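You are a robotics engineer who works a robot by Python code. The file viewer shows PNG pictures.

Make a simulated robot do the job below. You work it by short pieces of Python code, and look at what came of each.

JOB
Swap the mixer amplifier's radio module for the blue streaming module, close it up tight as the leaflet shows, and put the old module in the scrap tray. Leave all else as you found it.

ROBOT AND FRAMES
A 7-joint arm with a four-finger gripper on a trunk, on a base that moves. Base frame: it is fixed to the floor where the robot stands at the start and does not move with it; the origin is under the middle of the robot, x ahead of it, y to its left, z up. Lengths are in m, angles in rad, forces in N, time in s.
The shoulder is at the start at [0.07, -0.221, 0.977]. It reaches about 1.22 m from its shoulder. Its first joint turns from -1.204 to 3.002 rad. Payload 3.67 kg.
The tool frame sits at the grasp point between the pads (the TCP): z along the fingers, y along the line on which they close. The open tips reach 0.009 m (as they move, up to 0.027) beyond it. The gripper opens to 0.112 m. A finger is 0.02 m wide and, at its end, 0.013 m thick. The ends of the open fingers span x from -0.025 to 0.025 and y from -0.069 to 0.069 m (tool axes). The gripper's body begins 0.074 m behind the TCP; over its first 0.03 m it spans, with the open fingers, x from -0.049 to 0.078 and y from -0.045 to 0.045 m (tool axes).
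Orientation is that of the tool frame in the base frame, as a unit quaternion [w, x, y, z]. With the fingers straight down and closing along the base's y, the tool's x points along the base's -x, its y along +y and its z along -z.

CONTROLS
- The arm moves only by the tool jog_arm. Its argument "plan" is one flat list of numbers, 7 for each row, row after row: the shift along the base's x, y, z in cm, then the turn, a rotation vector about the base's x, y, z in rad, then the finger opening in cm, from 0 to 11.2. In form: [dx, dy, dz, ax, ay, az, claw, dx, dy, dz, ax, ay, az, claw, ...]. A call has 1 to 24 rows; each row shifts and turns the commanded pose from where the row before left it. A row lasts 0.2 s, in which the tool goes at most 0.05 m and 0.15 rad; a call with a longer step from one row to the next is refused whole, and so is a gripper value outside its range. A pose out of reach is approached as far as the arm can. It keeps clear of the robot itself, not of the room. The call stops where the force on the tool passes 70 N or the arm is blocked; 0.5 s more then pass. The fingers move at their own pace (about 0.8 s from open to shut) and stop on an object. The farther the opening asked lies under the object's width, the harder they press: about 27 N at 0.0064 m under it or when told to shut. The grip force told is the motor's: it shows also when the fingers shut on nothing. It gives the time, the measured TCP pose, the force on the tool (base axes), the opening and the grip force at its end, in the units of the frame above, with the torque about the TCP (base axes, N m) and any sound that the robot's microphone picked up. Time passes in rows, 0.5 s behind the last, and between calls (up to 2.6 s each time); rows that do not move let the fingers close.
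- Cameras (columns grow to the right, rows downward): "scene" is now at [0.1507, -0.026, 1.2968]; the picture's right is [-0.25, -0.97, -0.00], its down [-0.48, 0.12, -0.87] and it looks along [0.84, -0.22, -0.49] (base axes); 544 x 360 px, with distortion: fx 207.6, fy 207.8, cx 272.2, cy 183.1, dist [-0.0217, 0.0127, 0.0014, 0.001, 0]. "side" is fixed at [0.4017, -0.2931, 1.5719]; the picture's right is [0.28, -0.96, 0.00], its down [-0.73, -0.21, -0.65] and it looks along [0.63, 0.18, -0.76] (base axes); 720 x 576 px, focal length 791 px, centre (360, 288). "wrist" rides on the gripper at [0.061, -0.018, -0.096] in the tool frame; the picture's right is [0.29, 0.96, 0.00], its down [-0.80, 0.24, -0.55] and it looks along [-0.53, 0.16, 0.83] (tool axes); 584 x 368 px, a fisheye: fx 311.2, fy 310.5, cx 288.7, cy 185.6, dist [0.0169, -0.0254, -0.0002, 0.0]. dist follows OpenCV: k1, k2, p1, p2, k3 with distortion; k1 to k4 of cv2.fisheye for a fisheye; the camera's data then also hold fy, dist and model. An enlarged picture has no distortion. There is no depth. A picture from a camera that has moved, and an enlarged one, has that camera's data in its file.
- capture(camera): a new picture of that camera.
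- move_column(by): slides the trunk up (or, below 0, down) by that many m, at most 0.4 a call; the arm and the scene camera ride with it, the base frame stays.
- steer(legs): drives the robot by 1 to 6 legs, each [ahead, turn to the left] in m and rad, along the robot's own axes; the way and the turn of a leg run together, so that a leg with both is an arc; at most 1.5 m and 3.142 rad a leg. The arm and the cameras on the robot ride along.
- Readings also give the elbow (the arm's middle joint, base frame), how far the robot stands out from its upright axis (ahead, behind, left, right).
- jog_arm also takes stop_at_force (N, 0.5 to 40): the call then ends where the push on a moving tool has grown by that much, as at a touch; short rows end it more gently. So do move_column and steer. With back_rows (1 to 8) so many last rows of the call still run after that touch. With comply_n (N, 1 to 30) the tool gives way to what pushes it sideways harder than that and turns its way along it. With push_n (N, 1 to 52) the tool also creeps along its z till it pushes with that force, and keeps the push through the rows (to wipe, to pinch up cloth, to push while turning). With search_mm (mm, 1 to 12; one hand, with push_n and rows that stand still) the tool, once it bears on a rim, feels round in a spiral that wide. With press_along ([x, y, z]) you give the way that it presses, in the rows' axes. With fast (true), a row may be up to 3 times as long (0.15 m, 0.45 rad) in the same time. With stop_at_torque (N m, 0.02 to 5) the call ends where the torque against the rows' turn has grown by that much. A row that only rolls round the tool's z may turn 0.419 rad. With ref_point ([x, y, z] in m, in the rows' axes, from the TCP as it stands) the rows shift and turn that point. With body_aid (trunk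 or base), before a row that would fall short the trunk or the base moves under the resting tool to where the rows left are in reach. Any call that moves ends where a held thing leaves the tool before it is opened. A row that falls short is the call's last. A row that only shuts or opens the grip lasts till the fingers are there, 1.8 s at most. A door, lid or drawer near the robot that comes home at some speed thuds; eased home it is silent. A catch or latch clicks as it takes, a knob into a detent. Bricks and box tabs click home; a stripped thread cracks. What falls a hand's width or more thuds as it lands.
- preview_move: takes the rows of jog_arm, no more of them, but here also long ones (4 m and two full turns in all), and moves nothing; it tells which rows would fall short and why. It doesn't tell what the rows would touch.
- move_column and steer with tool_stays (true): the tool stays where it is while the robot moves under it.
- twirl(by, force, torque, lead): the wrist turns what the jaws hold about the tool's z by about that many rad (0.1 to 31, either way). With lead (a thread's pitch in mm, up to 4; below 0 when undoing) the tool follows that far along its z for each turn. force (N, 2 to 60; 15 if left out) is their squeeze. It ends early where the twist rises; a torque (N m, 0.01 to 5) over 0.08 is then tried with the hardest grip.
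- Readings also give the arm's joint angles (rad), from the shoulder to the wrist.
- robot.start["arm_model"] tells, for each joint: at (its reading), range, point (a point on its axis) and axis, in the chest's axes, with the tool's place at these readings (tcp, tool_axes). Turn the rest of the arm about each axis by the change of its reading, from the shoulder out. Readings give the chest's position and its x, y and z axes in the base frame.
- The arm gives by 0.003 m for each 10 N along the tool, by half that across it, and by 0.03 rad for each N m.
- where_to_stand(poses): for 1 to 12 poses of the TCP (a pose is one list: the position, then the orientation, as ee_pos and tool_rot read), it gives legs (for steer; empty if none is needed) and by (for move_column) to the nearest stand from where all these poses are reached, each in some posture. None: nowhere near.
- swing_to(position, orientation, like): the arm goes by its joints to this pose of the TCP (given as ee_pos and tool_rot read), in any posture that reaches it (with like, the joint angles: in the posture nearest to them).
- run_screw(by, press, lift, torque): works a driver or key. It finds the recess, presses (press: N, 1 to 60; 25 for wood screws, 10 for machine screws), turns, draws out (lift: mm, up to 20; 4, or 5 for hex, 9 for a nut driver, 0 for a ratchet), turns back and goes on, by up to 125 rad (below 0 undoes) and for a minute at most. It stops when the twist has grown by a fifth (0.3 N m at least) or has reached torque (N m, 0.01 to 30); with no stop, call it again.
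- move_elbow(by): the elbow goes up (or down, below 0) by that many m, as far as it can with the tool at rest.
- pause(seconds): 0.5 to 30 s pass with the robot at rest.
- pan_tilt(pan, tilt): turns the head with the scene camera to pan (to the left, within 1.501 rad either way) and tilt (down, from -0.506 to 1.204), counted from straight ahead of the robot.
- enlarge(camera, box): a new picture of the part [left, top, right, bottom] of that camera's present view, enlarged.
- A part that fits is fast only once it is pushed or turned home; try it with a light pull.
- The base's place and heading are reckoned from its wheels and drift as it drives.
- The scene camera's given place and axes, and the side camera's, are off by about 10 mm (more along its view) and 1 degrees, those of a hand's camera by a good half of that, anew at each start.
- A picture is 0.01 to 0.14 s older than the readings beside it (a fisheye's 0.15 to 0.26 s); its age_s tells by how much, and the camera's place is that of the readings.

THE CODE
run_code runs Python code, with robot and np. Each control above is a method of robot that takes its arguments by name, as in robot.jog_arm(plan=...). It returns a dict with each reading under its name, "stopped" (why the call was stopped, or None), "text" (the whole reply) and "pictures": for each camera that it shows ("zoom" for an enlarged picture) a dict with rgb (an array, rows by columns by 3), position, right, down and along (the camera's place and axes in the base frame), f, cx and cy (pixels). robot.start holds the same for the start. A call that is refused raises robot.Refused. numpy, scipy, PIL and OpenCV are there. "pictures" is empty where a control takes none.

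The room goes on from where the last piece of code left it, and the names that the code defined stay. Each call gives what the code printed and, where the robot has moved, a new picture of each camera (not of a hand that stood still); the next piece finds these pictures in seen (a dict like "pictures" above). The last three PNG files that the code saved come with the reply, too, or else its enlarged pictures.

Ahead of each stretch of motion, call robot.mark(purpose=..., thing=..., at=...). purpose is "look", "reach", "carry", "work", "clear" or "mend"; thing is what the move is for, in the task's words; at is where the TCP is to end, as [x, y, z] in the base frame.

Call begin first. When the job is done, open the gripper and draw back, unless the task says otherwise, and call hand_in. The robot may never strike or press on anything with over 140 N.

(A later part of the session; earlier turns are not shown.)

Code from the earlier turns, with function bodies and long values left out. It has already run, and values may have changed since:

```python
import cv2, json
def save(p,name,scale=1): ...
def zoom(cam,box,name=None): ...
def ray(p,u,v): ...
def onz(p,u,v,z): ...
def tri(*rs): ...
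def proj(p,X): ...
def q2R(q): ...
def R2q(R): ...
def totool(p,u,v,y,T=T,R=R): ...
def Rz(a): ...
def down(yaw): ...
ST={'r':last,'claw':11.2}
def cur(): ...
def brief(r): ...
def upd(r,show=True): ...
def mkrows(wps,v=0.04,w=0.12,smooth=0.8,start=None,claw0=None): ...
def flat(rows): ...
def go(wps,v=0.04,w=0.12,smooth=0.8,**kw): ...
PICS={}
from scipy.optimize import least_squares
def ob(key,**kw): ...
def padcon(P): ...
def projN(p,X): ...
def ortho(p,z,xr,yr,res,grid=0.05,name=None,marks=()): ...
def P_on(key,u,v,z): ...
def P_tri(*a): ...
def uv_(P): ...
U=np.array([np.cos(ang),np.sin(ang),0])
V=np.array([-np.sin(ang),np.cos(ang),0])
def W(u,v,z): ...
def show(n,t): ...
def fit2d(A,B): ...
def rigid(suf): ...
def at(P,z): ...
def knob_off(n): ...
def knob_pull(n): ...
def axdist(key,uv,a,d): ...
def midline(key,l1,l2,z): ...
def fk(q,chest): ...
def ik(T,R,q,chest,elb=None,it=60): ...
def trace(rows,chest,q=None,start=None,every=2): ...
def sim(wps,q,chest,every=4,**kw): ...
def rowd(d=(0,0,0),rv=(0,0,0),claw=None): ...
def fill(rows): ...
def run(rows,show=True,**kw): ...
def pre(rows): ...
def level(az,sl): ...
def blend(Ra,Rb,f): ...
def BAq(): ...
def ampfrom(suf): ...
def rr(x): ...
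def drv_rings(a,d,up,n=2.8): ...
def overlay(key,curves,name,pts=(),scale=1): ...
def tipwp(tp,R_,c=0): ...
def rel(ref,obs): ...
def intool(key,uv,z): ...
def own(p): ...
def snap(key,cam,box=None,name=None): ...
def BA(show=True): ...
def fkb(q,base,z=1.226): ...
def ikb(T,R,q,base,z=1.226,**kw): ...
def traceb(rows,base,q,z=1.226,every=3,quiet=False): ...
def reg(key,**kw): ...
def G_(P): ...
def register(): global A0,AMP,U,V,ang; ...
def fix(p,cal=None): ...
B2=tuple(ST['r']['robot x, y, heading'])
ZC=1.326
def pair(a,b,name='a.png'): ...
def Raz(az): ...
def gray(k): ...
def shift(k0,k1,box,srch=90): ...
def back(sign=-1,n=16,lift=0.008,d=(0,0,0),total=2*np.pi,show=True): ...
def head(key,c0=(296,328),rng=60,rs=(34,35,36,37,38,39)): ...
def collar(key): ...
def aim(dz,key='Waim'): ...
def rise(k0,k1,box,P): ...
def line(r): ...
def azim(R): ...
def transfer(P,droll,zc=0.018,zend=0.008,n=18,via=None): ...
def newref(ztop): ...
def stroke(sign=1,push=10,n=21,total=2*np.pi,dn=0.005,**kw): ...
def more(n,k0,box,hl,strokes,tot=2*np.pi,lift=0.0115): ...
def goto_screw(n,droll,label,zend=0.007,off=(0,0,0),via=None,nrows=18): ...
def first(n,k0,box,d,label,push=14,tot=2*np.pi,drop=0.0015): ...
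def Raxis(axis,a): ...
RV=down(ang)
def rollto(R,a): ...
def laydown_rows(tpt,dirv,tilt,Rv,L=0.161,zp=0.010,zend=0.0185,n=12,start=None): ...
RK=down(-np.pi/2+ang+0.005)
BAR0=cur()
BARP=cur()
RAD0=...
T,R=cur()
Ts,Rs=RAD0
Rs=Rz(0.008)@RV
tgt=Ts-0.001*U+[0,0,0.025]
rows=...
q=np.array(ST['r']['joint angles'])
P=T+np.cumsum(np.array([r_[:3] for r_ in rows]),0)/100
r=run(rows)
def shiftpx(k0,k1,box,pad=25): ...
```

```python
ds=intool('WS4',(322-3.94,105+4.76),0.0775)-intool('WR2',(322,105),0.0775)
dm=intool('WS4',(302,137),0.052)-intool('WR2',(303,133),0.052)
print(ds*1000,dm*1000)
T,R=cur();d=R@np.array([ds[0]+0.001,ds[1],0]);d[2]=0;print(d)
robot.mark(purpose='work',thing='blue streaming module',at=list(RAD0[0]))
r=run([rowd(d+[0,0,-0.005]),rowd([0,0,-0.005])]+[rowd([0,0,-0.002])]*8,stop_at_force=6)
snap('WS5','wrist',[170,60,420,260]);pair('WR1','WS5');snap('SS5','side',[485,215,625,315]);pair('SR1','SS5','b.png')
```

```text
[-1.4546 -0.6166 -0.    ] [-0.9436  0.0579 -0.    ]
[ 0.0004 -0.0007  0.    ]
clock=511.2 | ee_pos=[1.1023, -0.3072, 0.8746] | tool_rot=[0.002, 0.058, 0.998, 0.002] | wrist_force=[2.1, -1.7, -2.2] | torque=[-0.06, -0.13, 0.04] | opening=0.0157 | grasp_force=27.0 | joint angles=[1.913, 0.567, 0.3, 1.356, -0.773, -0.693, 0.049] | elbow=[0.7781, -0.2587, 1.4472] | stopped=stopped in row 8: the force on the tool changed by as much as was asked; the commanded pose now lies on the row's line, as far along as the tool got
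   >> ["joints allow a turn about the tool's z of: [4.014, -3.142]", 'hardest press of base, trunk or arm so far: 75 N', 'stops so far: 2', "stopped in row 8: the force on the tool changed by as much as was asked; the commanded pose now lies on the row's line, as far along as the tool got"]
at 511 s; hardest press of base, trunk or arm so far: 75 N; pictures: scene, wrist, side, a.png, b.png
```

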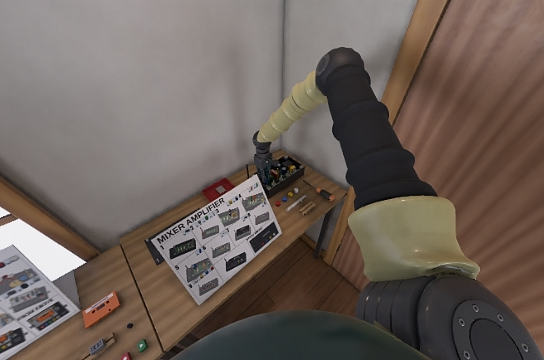

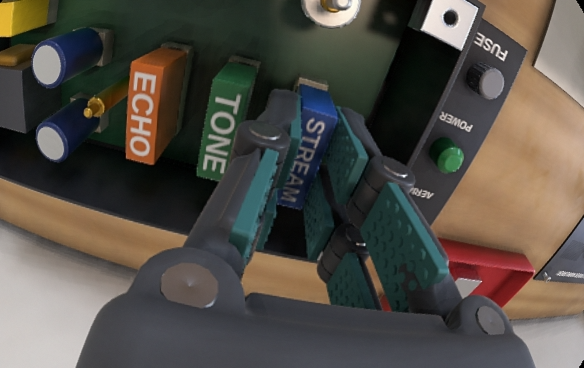

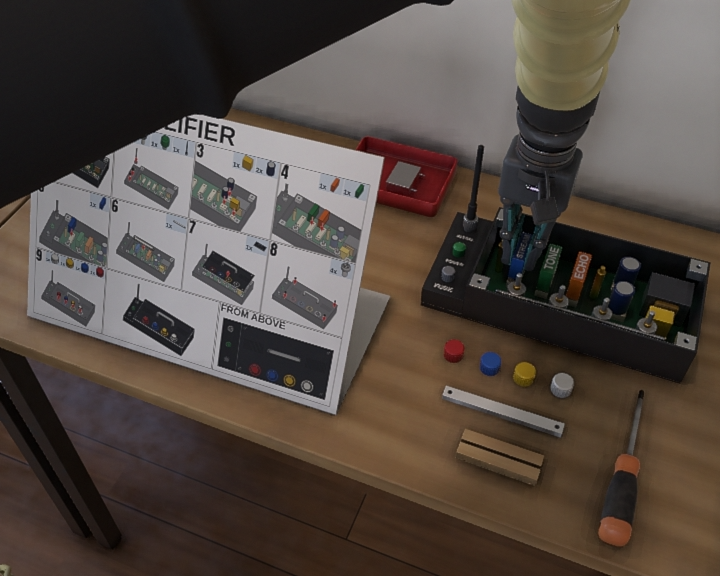

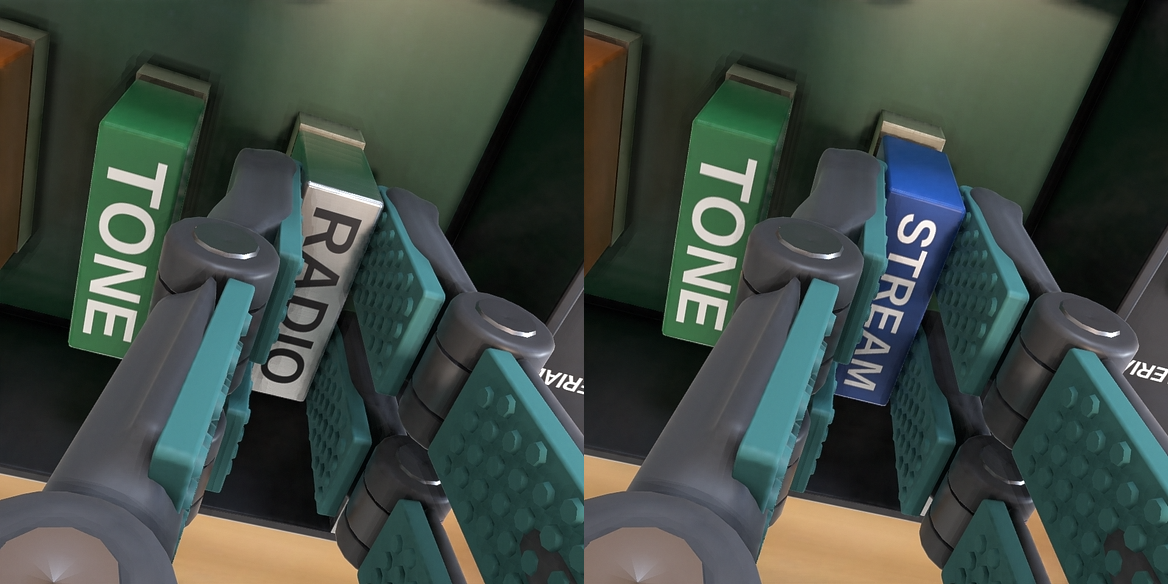

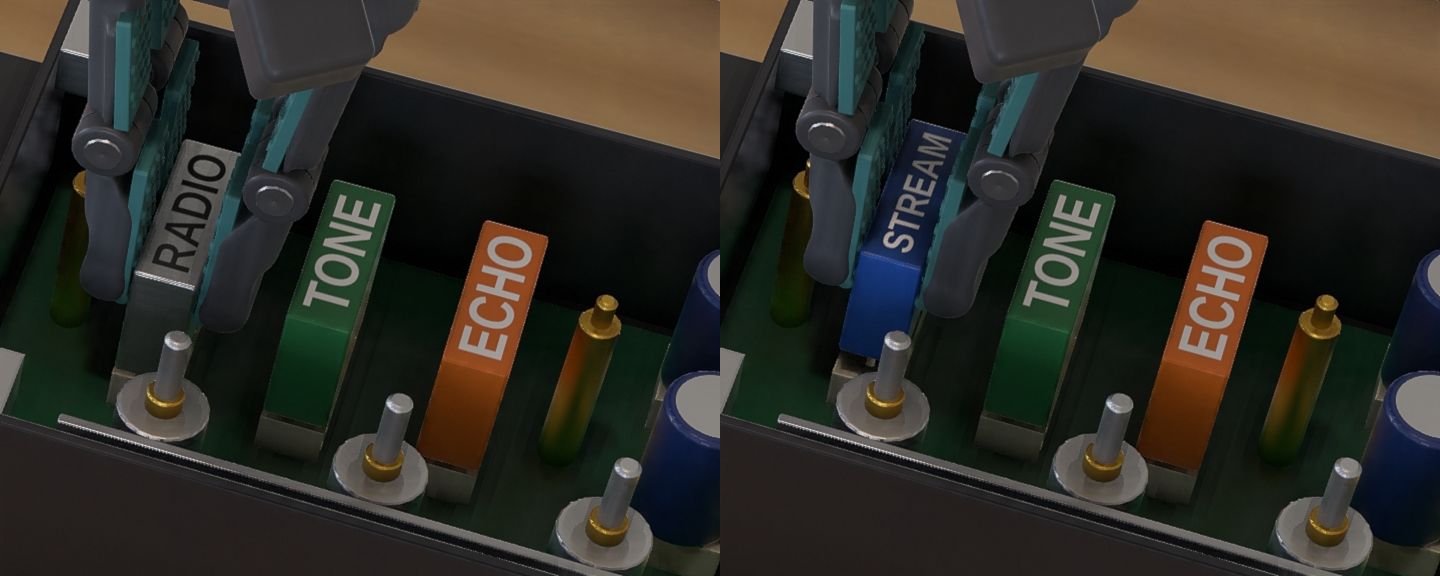

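```python
r=run([rowd([0,0,-0.002])]*9,stop_at_force=28)
snap('WS6','wrist',[170,60,420,260]);pair('WR1','WS6');snap('SS6','side',[485,215,625,315]);pair('SR1','SS6','b.png')
```

```text
clock=513.5 | ee_pos=[1.1034, -0.3055, 0.8664] | tool_rot=[0.001, 0.057, 0.998, -0.003] | wrist_force=[-0.6, -5.0, 18.9] | torque=[-0.2, -0.01, 0.02] | opening=0.0157 | grasp_force=26.5 | joint angles=[1.895, 0.555, 0.297, 1.342, -0.771, -0.686, 0.049] | elbow=[0.7849, -0.2577, 1.4419] | stopped=None
   >> ["joints allow a turn about the tool's z of: [4.014, -3.142]", 'heard: snap', 'hardest press of base, trunk or arm so far: 75 N', 'stops so far: 2']
at 514 s; hardest press of base, trunk or arm so far: 75 N; pictures: scene, wrist, side, a.png, b.png
```

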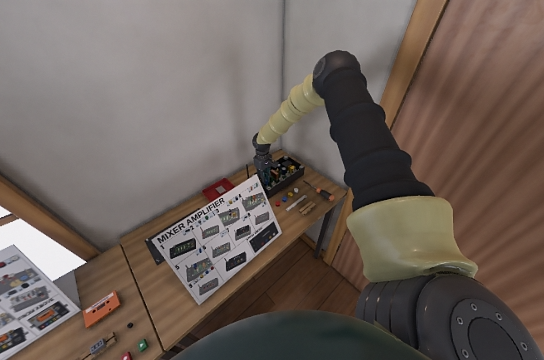

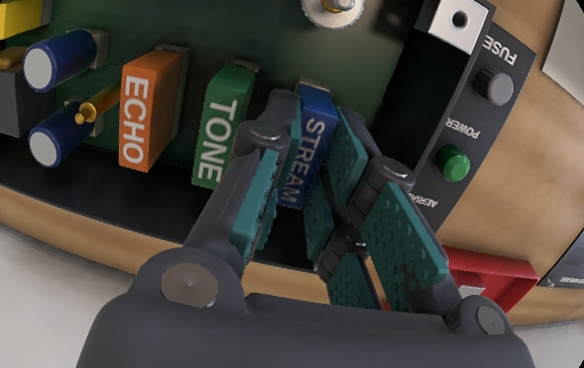

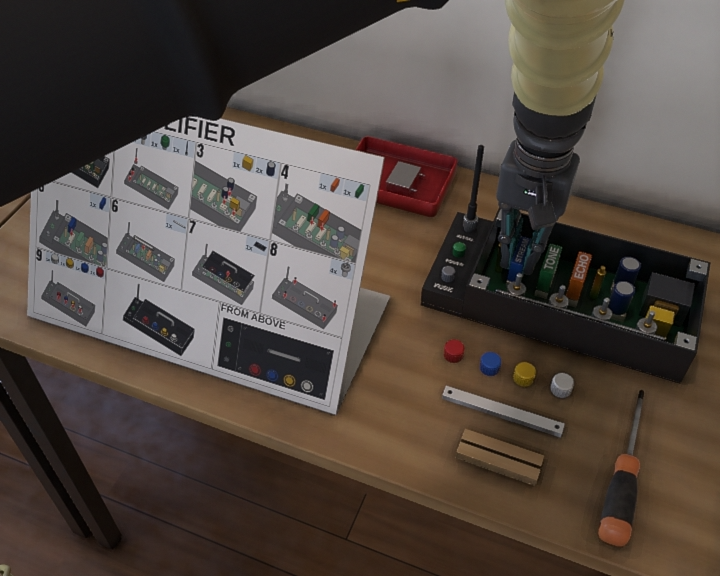

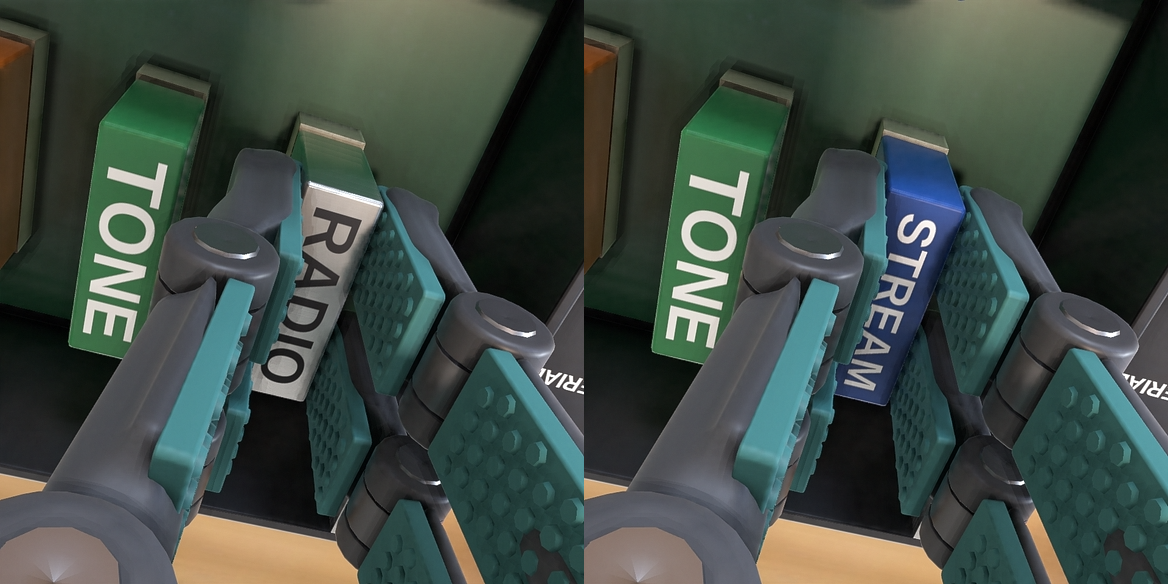

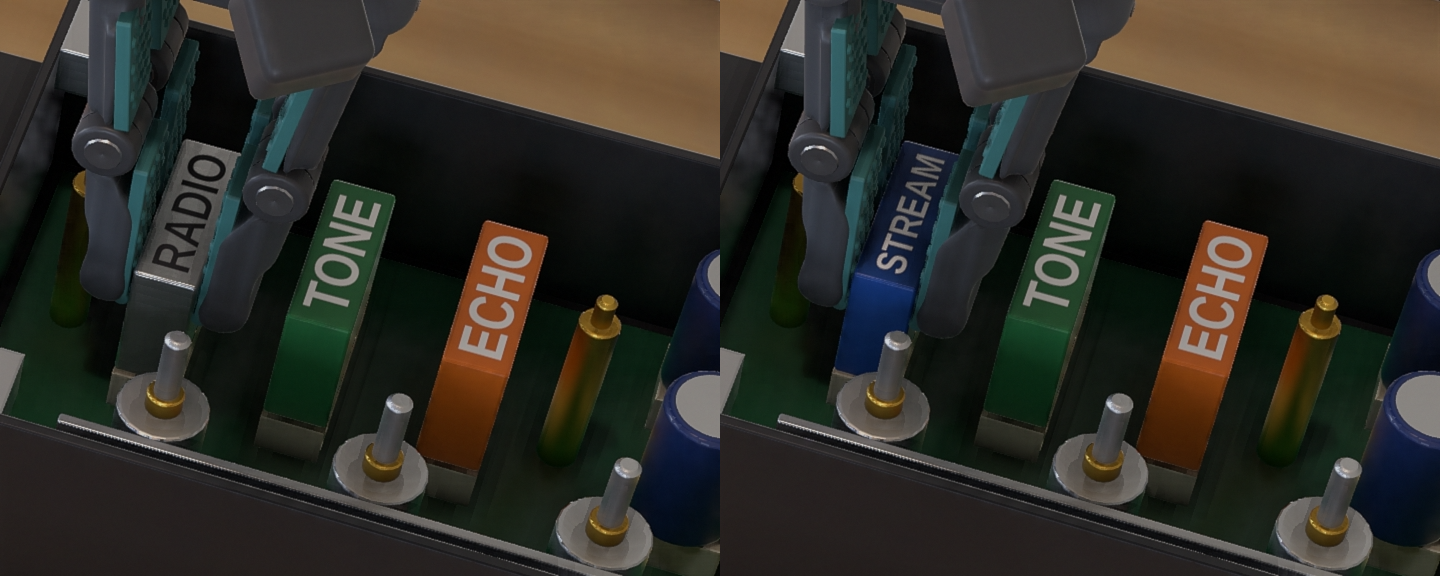

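```python
r=run([rowd([0,0,0.005]),rowd([0,0,0.003]),rowd([0,0,0.0015]),rowd(),rowd()])
f=r['wrist_force'][2]
r=run([rowd([0,0,float(np.clip((f+3.0)*0.0004,0.0005,0.002))]),rowd(),rowd()])
snap('SS7','side',[485,215,625,315]);pair('SS6','SS7','b.png');print(shiftpx('SS6','SS7',(125,285,190,345)))
```

```text
clock=514.6 | ee_pos=[1.1033, -0.3059, 0.8664] | tool_rot=[0.002, 0.057, 0.998, 0.001] | wrist_force=[2.3, -0.4, -0.8] | torque=[-0.08, -0.2, 0.02] | opening=0.0157 | grasp_force=26.4 | joint angles=[1.901, 0.56, 0.297, 1.347, -0.768, -0.686, 0.045] | elbow=[0.7792, -0.2562, 1.4422] | stopped=None
   >> ['mean force: [2.41, -0.01, -0.93]', "joints allow a turn about the tool's z of: [4.014, -3.142]", 'hardest press of base, trunk or arm so far: 75 N', 'stops so far: 2']
clock=515.3 | ee_pos=[1.1033, -0.3059, 0.8664] | tool_rot=[0.002, 0.058, 0.998, 0.001] | wrist_force=[2.8, -0.2, -1.0] | torque=[-0.09, -0.17, 0.0] | opening=0.0157 | grasp_force=26.9 | joint angles=[1.901, 0.56, 0.297, 1.347, -0.768, -0.686, 0.045] | elbow=[0.7792, -0.2562, 1.4422] | stopped=None
   >> ['mean force: [2.81, 0.04, -0.95]', "joints allow a turn about the tool's z of: [4.014, -3.142]", 'hardest press of base, trunk or arm so far: 75 N', 'stops so far: 2']
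(array([0.0923, 0.0018], dtype=float32), 0.9933926463127136)
at 515 s; hardest press of base, trunk or arm so far: 75 N; pictures: scene, wrist, side, b.png
```

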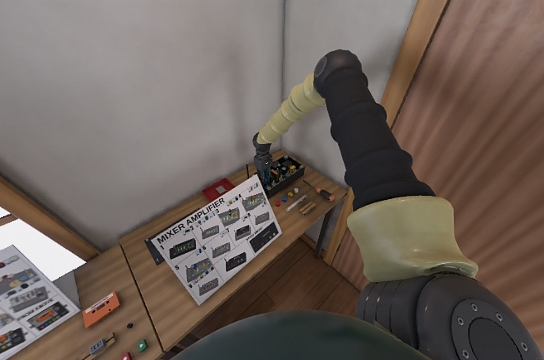

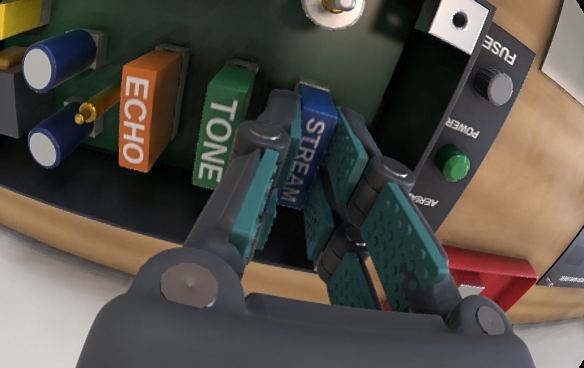

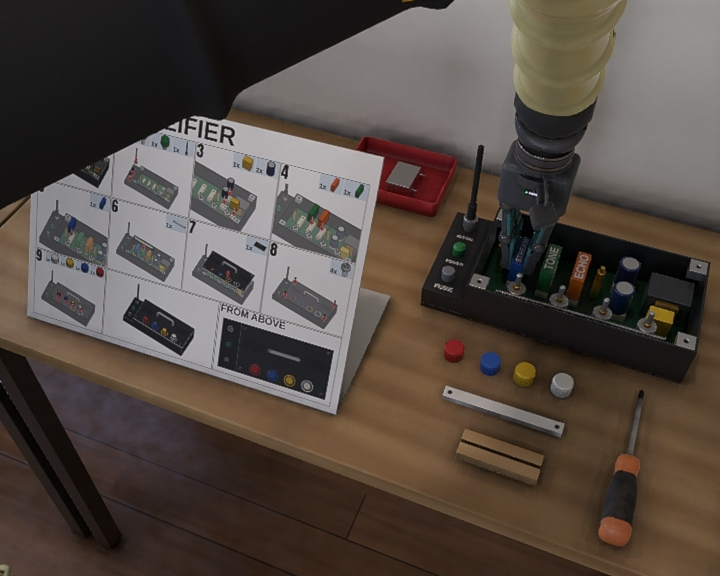

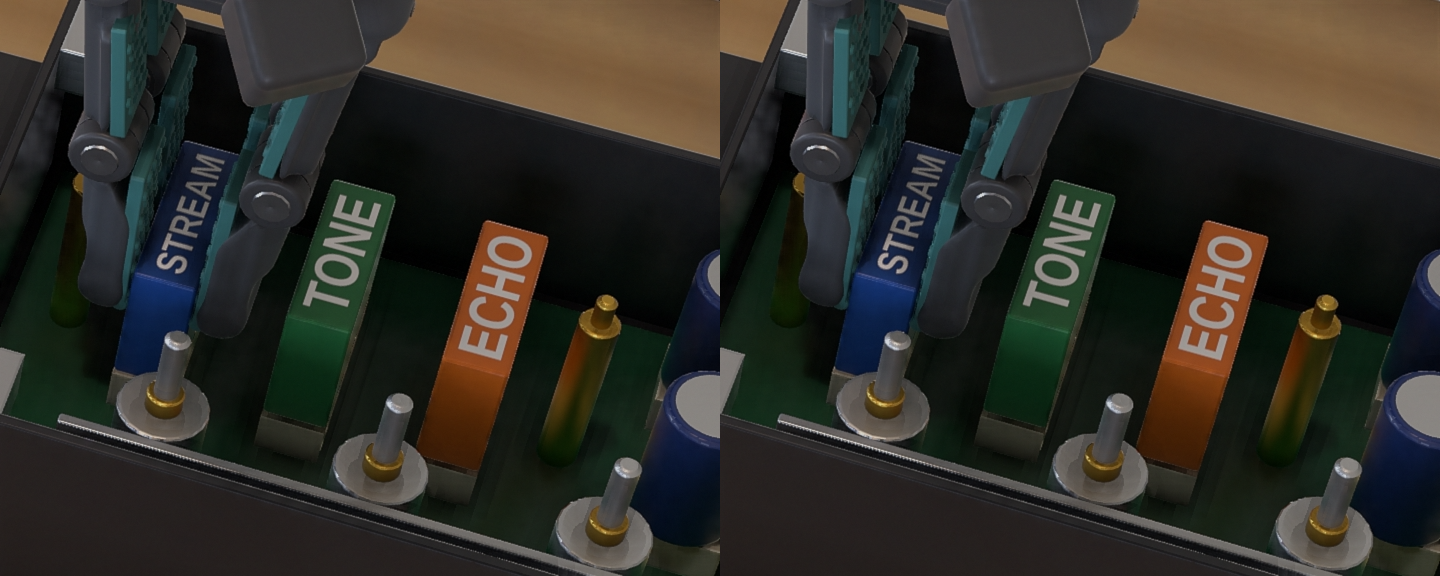

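```python
r=run([rowd([0,0,0.0017]),rowd(),rowd()],show=False);print(line(r))
snap('SS8','side',[485,215,625,315]);s_=shiftpx('SS6','SS8',(125,285,190,345));print(s_)
assert abs(s_[0][1])<1.0
T,R=cur()
robot.mark(purpose='clear',thing='blue streaming module',at=list(T+[0,0,0.03]))
r=run([rowd(-0.0005*V+[0,0,-0.001],claw=1.92),rowd([0,0,0.006]),rowd([0,0,0.016])],show=False);print(line(r))
T,R=cur();tgt=at(BARP[0],0.850)
rows=mkrows([(T+[0,0,0.045],RV,3.0),(W(0.04,0.01,0.95),blend(RV,RK,0.25),3.0),(W(-0.11,-0.017,0.935),blend(RV,RK,0.95),3.0),(at(tgt,0.89),RK,3.0),(tgt,RK,3.0)],v=0.04,w=0.135)
robot.mark(purpose='reach',thing='retaining bar',at=list(BARP[0]))
q=np.array(ST['r']['joint angles']);print(len(rows),traceb(fill(rows),B2,q,ZC,quiet=True))
r=run(rows)
snap('WB5','wrist',[170,0,420,190]);pair('WB4','WB5');snap('SB5','side',[440,340,600,490],'b.png')
```

```text
t=516.0 z=0.8664 F=[4.8, -0.7, -5.1] M=[0.02, -0.22, 0.03] op=0.0157 j7=0.042 elbv=0.03 []
(array([0.128 , 0.0102], dtype=float32), 0.9914118051528931)
t=517.6 z=0.8903 F=[-0.9, -0.3, -0.3] M=[0.0, -0.03, -0.01] op=0.0192 j7=0.049 elbv=0.03 []
16 (array([ 2.0958,  0.4948, -0.1779,  1.7848, -0.3404, -0.2594,  1.2368]), np.float64(0.026836863704487523))
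clock=521.3 | ee_pos=[0.8931, -0.3179, 0.8506] | tool_rot=[0.002, 0.748, 0.664, 0.001] | wrist_force=[0.4, -0.1, 0.2] | torque=[0.0, 0.02, 0.04] | opening=0.0303 | grasp_force=0.0 | joint angles=[2.112, 0.487, -0.188, 1.801, -0.302, -0.251, 1.201] | elbow=[0.7611, -0.2351, 1.5266] | stopped=None
   >> ["joints allow a turn about the tool's z of: [2.967, -4.887]", 'hardest press of base, trunk or arm so far: 75 N', 'stops so far: 2']
at 521 s; hardest press of base, trunk or arm so far: 75 N; pictures: scene, wrist, side, a.png, b.png
```

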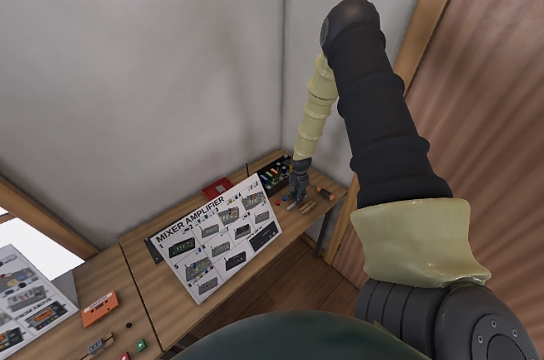

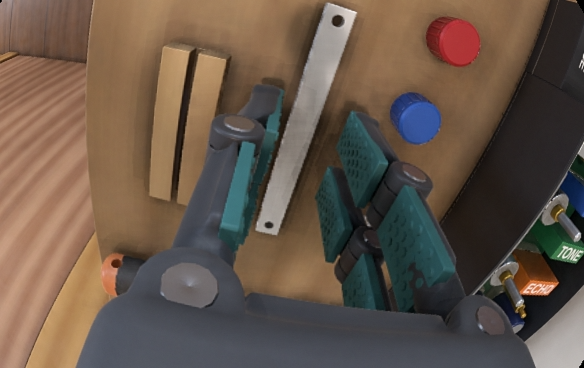

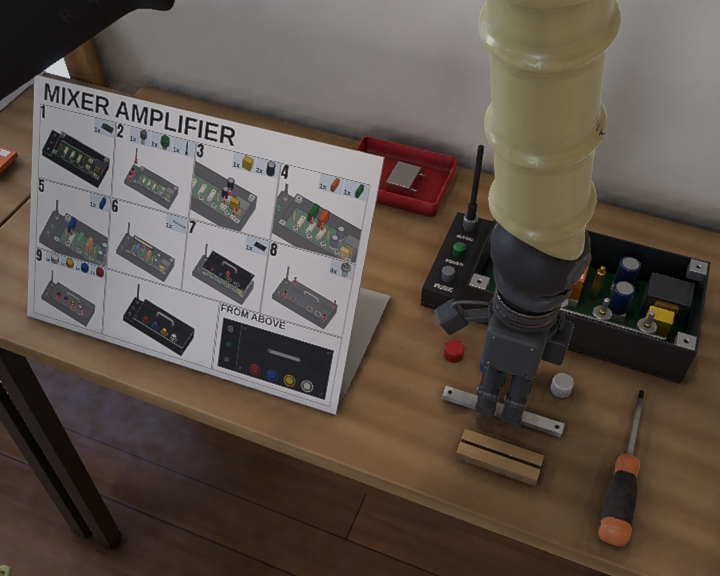

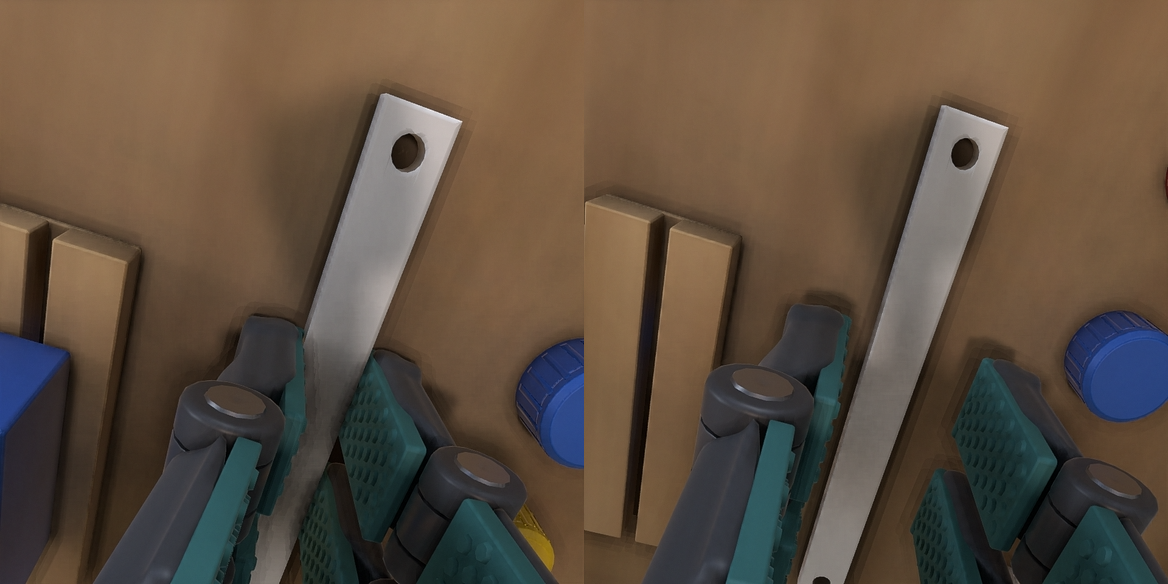

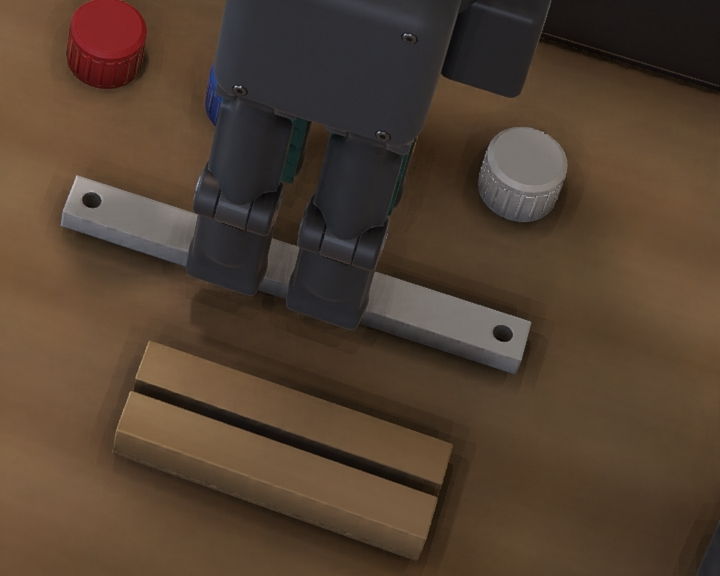

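```python
T,R=cur()
h0=intool('WB4',(408,152),0.0195);h1_=intool('WB5',(380.5,153),0.0195+0.0237);print(h0*1000,h1_*1000)
d=R@np.array([h1_[0]-h0[0],h1_[1]-h0[1],0]);d[2]=0;print(d)
r=run([rowd(d+[0,0,-0.012]),rowd([0,0,-0.007],claw=2.2),rowd([0,0,-0.0028]),rowd(claw=0),rowd()],show=False);print(line(r))
snap('WB6','wrist',[170,0,420,190]);pair('WB4','WB6')
print(shiftpx('WB4','WB6',(370,85,470,185)))
assert 0.012<r['opening']<0.016
T,R=cur();tgt=BAR0[0]+[0,0,0.0185]
rows=mkrows([(T+[0,0,0.07],RK,0),(W(-0.09,-0.017,0.94),RK,0),(at(tgt,0.945)-0.01*U,RK,0),(tgt,RK,0)],v=0.038)
robot.mark(purpose='carry',thing='retaining bar',at=list(BAR0[0]))
r=run(rows)
snap('WB7','wrist',[170,0,420,190]);pair('WB3','WB7');snap('SB7','side',[485,215,625,315]);pair('SB3','SB7','b.png')
```

```text
[61.5191  0.0199 19.5   ] [59.6671 -0.7492 43.2   ]
[-0.001  -0.0017  0.    ]
t=522.8 z=0.8293 F=[0.7, 0.5, -0.4] M=[0.0, 0.02, -0.04] op=0.0144 j7=1.192 elbv=0.04 []
(array([  3.167 , -17.9282], dtype=float32), 0.9775620698928833)
clock=525.3 | ee_pos=[1.1011, -0.3412, 0.8999] | tool_rot=[0.0, 0.747, 0.664, -0.002] | wrist_force=[0.4, -0.2, -0.3] | torque=[-0.02, -0.01, -0.01] | opening=0.0141 | grasp_force=26.9 | joint angles=[1.979, 0.386, -0.019, 1.319, -0.23, -0.644, 1.246] | elbow=[0.8185, -0.1983, 1.4822] | stopped=None
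   >> ["joints allow a turn about the tool's z of: [2.443, -4.712]", 'hardest press of base, trunk or arm so far: 75 N', 'stops so far: 2']
at 525 s; hardest press of base, trunk or arm so far: 75 N; pictures: scene, wrist, side, a.png, b.png
```

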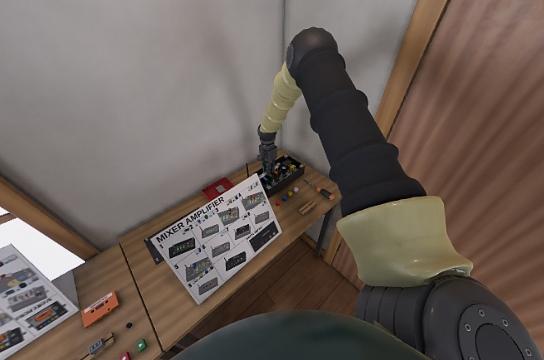

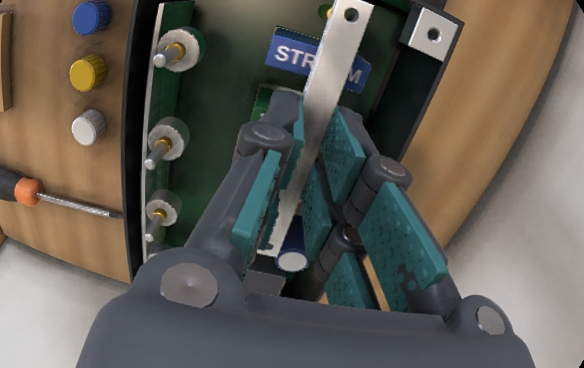

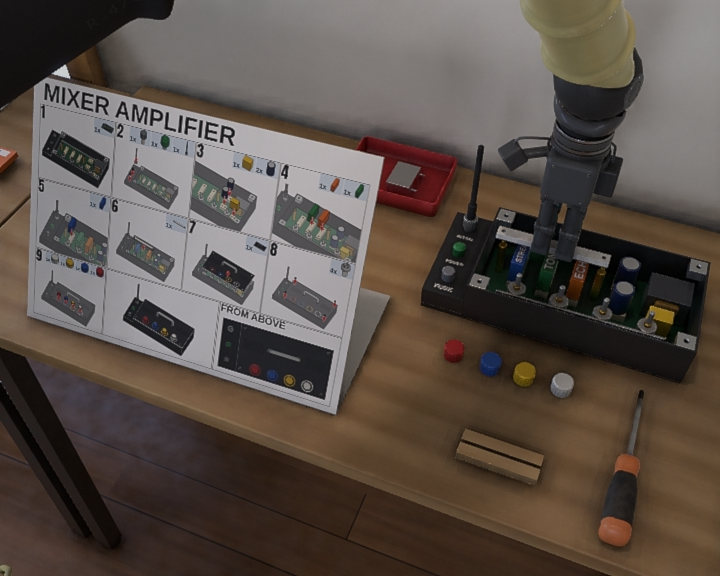

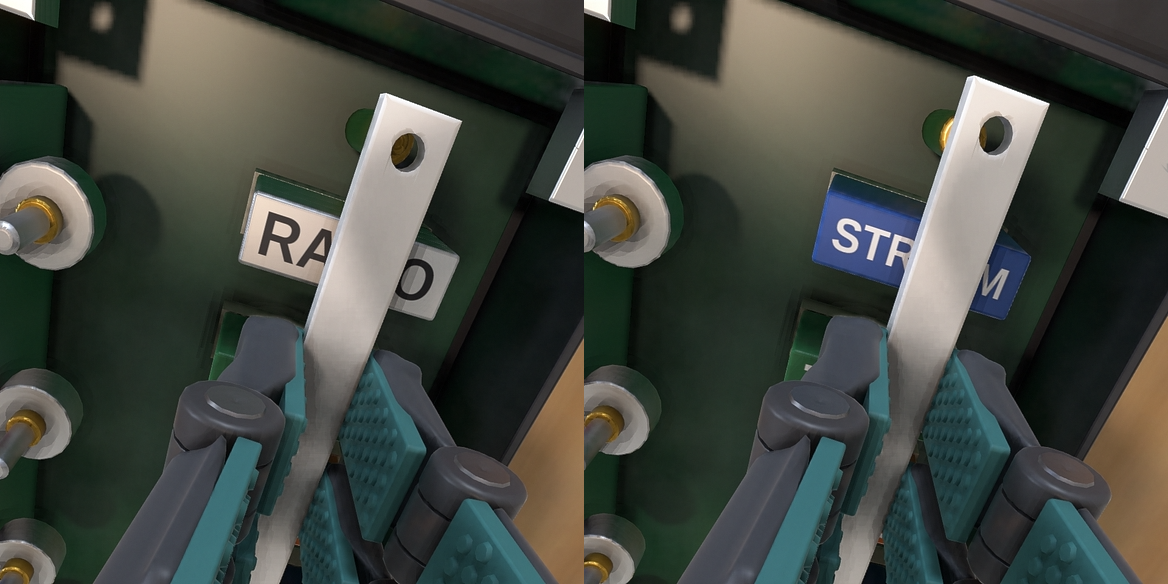

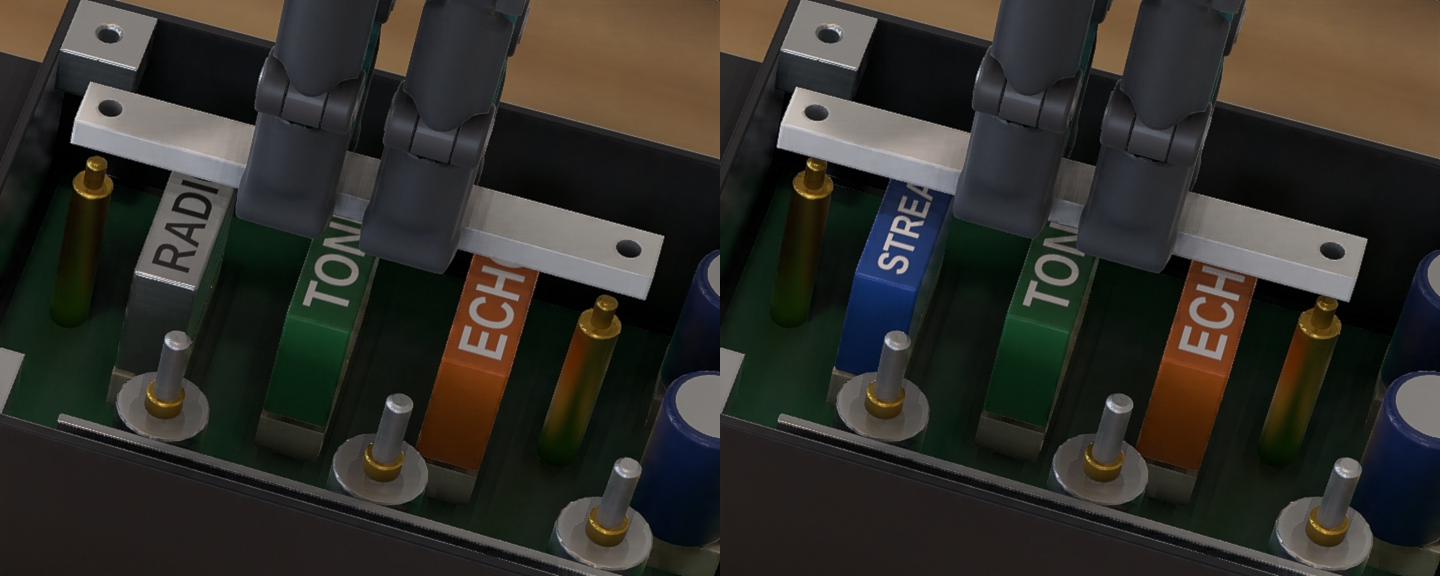

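```python
def scene_shift(k0,k1,feats):
    """feats: (box, tool z in k0). returns shift of the scene in the tool frame (dx,dy,dz,dyaw)"""
    P=[];O=[]
    for box,z in feats:
        c=np.array([(box[0]+box[2])/2,(box[1]+box[3])/2]);s,sc=shiftpx(k0,k1,box,pad=40)
        if sc>0.6: P.append(intool(k0,c,z));O.append(c+s)
        print('   ',box,np.round(s,1),round(sc,2))
    P=np.array(P);O=np.array(O);p=PICS[k1]
    f=lambda x:np.concatenate([(projN(p,((P@Rz(x[3]).T+x[:3])@p['R'].T)+p['T'])-O).ravel(),[x[3]/0.004,x[2]/0.002]])
    s=least_squares(f,np.zeros(4),x_scale=0.001);return s.x,s.cost
snap('WB7f','wrist',None)
print(scene_shift('WB3','WB7',[((10,190,70,255),0.035),((5,395,60,460),0.035),((70,0,140,60),0.09),((535,100,580,210),0.038),((340,105,365,160),0.09),((0,60,70,120),0.06)]))
hA=intool('WB3',(408,152),0.0195);hB=intool('WB7',(411.5,134),0.0195+0.002);print(hA*1000,hB*1000)
for k,uv,z in (('SB3',(110,107),0.8795),('SB3',(629,248),0.8795),('SB7',(96,112),0.878),('SB7',(612,250),0.878),('SB3',(97,161),0.8615),('SB3',(608,299),0.8615)): print(k,uv_(P_on(k,*uv,z)))
print(P_tri(('WB7',411.5,134),('SB7',96,112)),P_tri(('WB3',408,152),('SB3',110,107)),P_tri(('WB2',408,152),('SB2',97,161)))
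```

```text
(10, 190, 70, 255) [-7.3 -1.8] 0.91
    (5, 395, 60, 460) [-5.  -4.3] 0.94
    (70, 0, 140, 60) [-4.8  1.2] 0.99
    (535, 100, 580, 210) [-13.9   0.1] 0.99
    (340, 105, 365, 160) [-12.9  33.3] 0.88
    (0, 60, 70, 120) [0.  1.1] 0.93
(array([-0.0022, -0.0022,  0.0027,  0.014 ]), np.float64(463.3536107495733))
[61.5191  0.0199 19.5   ] [64.2311 -0.0972 21.5   ]
SB3 [0.0841 0.0443 0.8795]
SB3 [ 0.085  -0.0827  0.8795]
SB7 [0.0827 0.0472 0.878 ]
SB7 [ 0.0843 -0.0792  0.878 ]
SB3 [0.083  0.0447 0.8615]
SB3 [ 0.0847 -0.0819  0.8615]
(array([ 1.1098, -0.2787,  0.8746]), [0.0005676600239069628, 0.000567660023907027]) (array([ 1.1083, -0.2828,  0.8786]), [0.0004169468201560469, 0.00041694682015595353]) (array([ 1.1092, -0.2826,  0.8588]), [0.0008456060194832574, 0.0008456060194832868])
at 525 s; hardest press of base, trunk or arm so far: 75 N; pictures: none, as the robot has not moved
```

```python
for a,b in (((239,263),(228,263)),((432,320),(420,319))):
    for dz in (0,0.001,0.002): print(dz,(intool('WB7',b,0.0465+dz)-intool('WB3',a,0.0465))*1000)
snap('WB7z','wrist',[300,0,385,60],'a.png')
```

```text
0 [-0.743  -2.4989  0.    ]
0.001 [-0.9652 -2.5116  1.    ]
0.002 [-1.1875 -2.5242  2.    ]
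0 [-0.6246 -2.9718  0.    ]
0.001 [-0.8415 -2.6566  1.    ]
0.002 [-1.0584 -2.3414  2.    ]
at 525 s; hardest press of base, trunk or arm so far: 75 N; pictures: a.png
```

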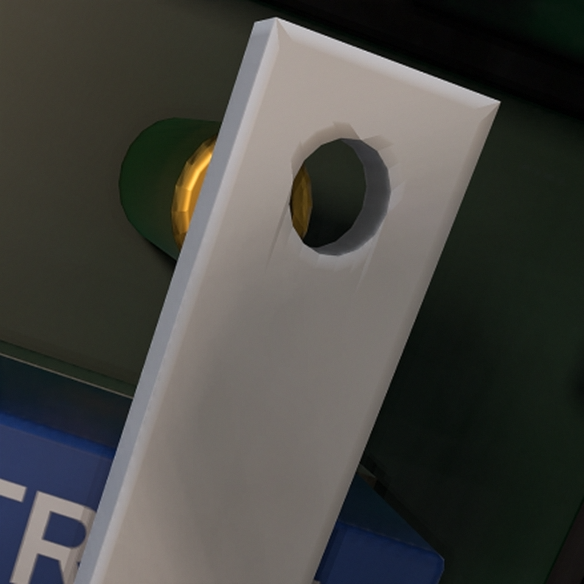

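```python
for z in (0.045,0.047): print(intool('WB7z',(242,206),z)*1000,intool('WB7z',(172,212),z)*1000,intool('WB7z',(312,200),z)*1000)
for z in (0.0205,0.0215,0.0225): print(intool('WB7z',(340,197),z)*1000)
print(intool('WB2',(406,151),0.0205)*1000,intool('WB2',(408,152),0.0195)*1000)
```

```text
[62.0112 -1.7453 45.    ] [60.2606 -6.3638 45.    ] [63.7562  2.8582 45.    ]
[62.0158 -1.4391 47.    ] [60.2415 -6.12   47.    ] [63.7843  3.2265 47.    ]
[64.0211 -0.1324 20.5   ]
[64.0401  0.064  21.5   ]
[64.059   0.2605 22.5   ]
[61.5581 -0.1843 20.5   ] [61.5191  0.0199 19.5   ]
at 525 s; hardest press of base, trunk or arm so far: 75 N; pictures: none, as the robot has not moved
```

```python
T,R=cur();d=R@np.array([-0.0024,-0.0019,0]);d[2]=0
r=run([rowd(d+[0,0,-0.003]),rowd([0,0,-0.003]),rowd()],show=False);print(line(r))
snap('WB8z','wrist',[300,0,385,60],'a.png');snap('SB8','side',[485,215,625,315],'b.png')
```

```text
t=526.2 z=0.8922 F=[-0.1, -0.4, -0.5] M=[0.03, 0.01, 0.01] op=0.0141 j7=1.241 elbv=0.09 []
at 526 s; hardest press of base, trunk or arm so far: 75 N; pictures: scene, wrist, side, a.png, b.png
```

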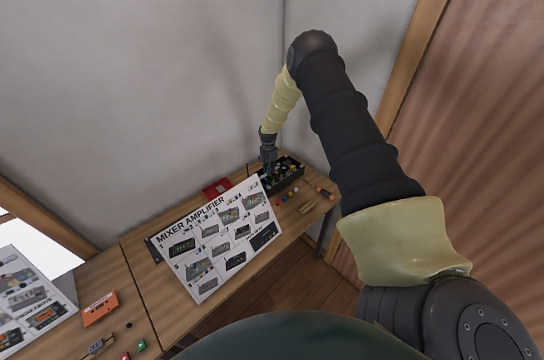

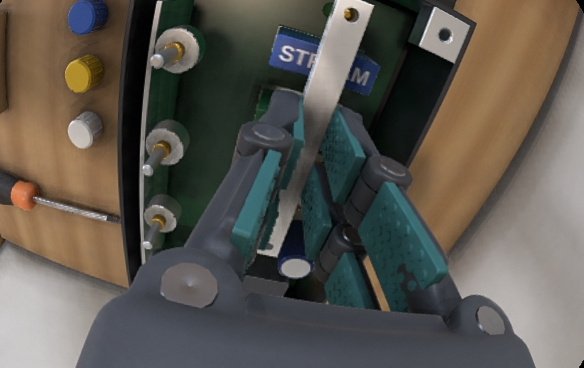

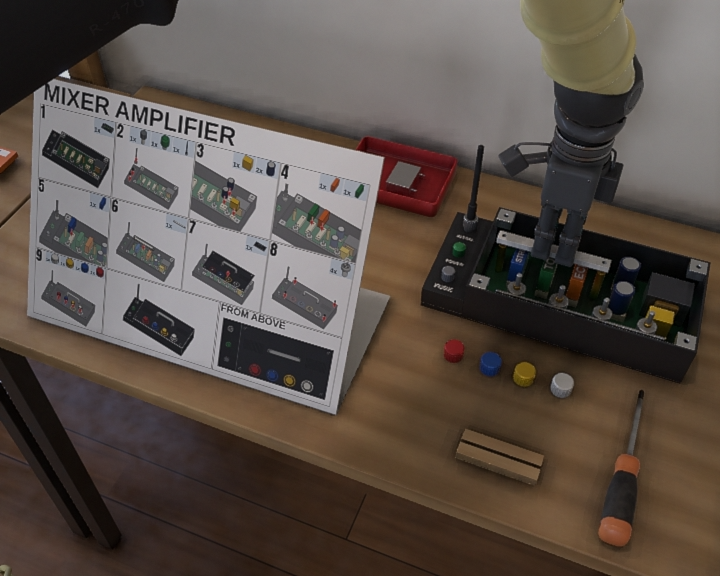

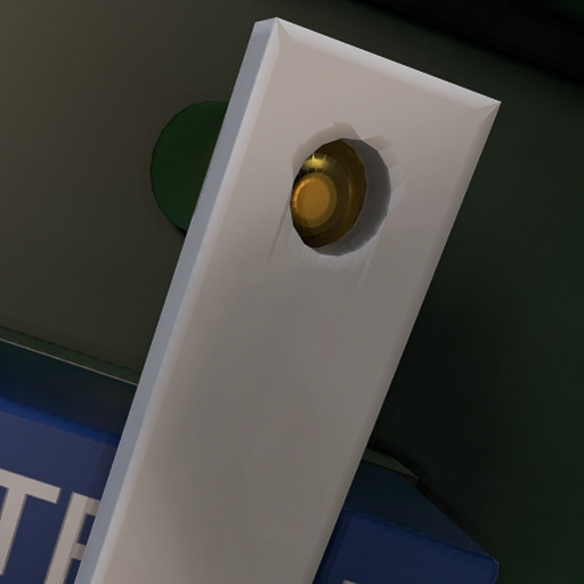

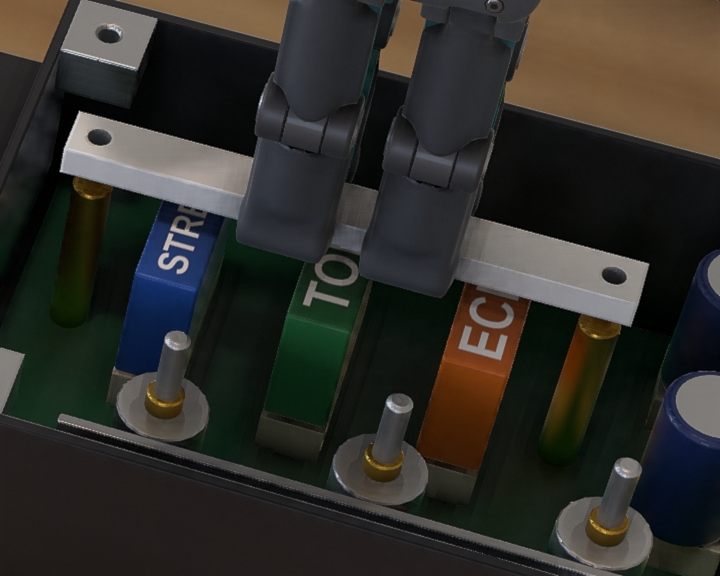

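```python
T,R=cur();d=R@np.array([-0.0004,-0.0001,0]);d[2]=0
robot.mark(purpose='work',thing='retaining bar',at=list(at(T,0.8838)))
r=run([rowd(d+[0,0,-0.001])]+[rowd([0,0,-0.002])]*8,stop_at_force=18)
snap('WB9z','wrist',[300,0,385,60],'a.png');snap('SB9','side',[485,215,625,315]);pair('SB2','SB9','b.png')
```

```text
clock=528.2 | ee_pos=[1.1001, -0.3445, 0.8822] | tool_rot=[0.0, 0.747, 0.665, -0.001] | wrist_force=[0.2, -2.2, 14.0] | torque=[-0.38, 0.13, -0.2] | opening=0.0141 | grasp_force=26.6 | joint angles=[1.95, 0.391, -0.012, 1.302, -0.227, -0.632, 1.236] | elbow=[0.8258, -0.1971, 1.4704] | stopped=None
   >> ["joints allow a turn about the tool's z of: [2.443, -4.712]", 'hardest press of base, trunk or arm so far: 75 N', 'stops so far: 2']
at 528 s; hardest press of base, trunk or arm so far: 75 N; pictures: scene, wrist, side, a.png, b.png
```

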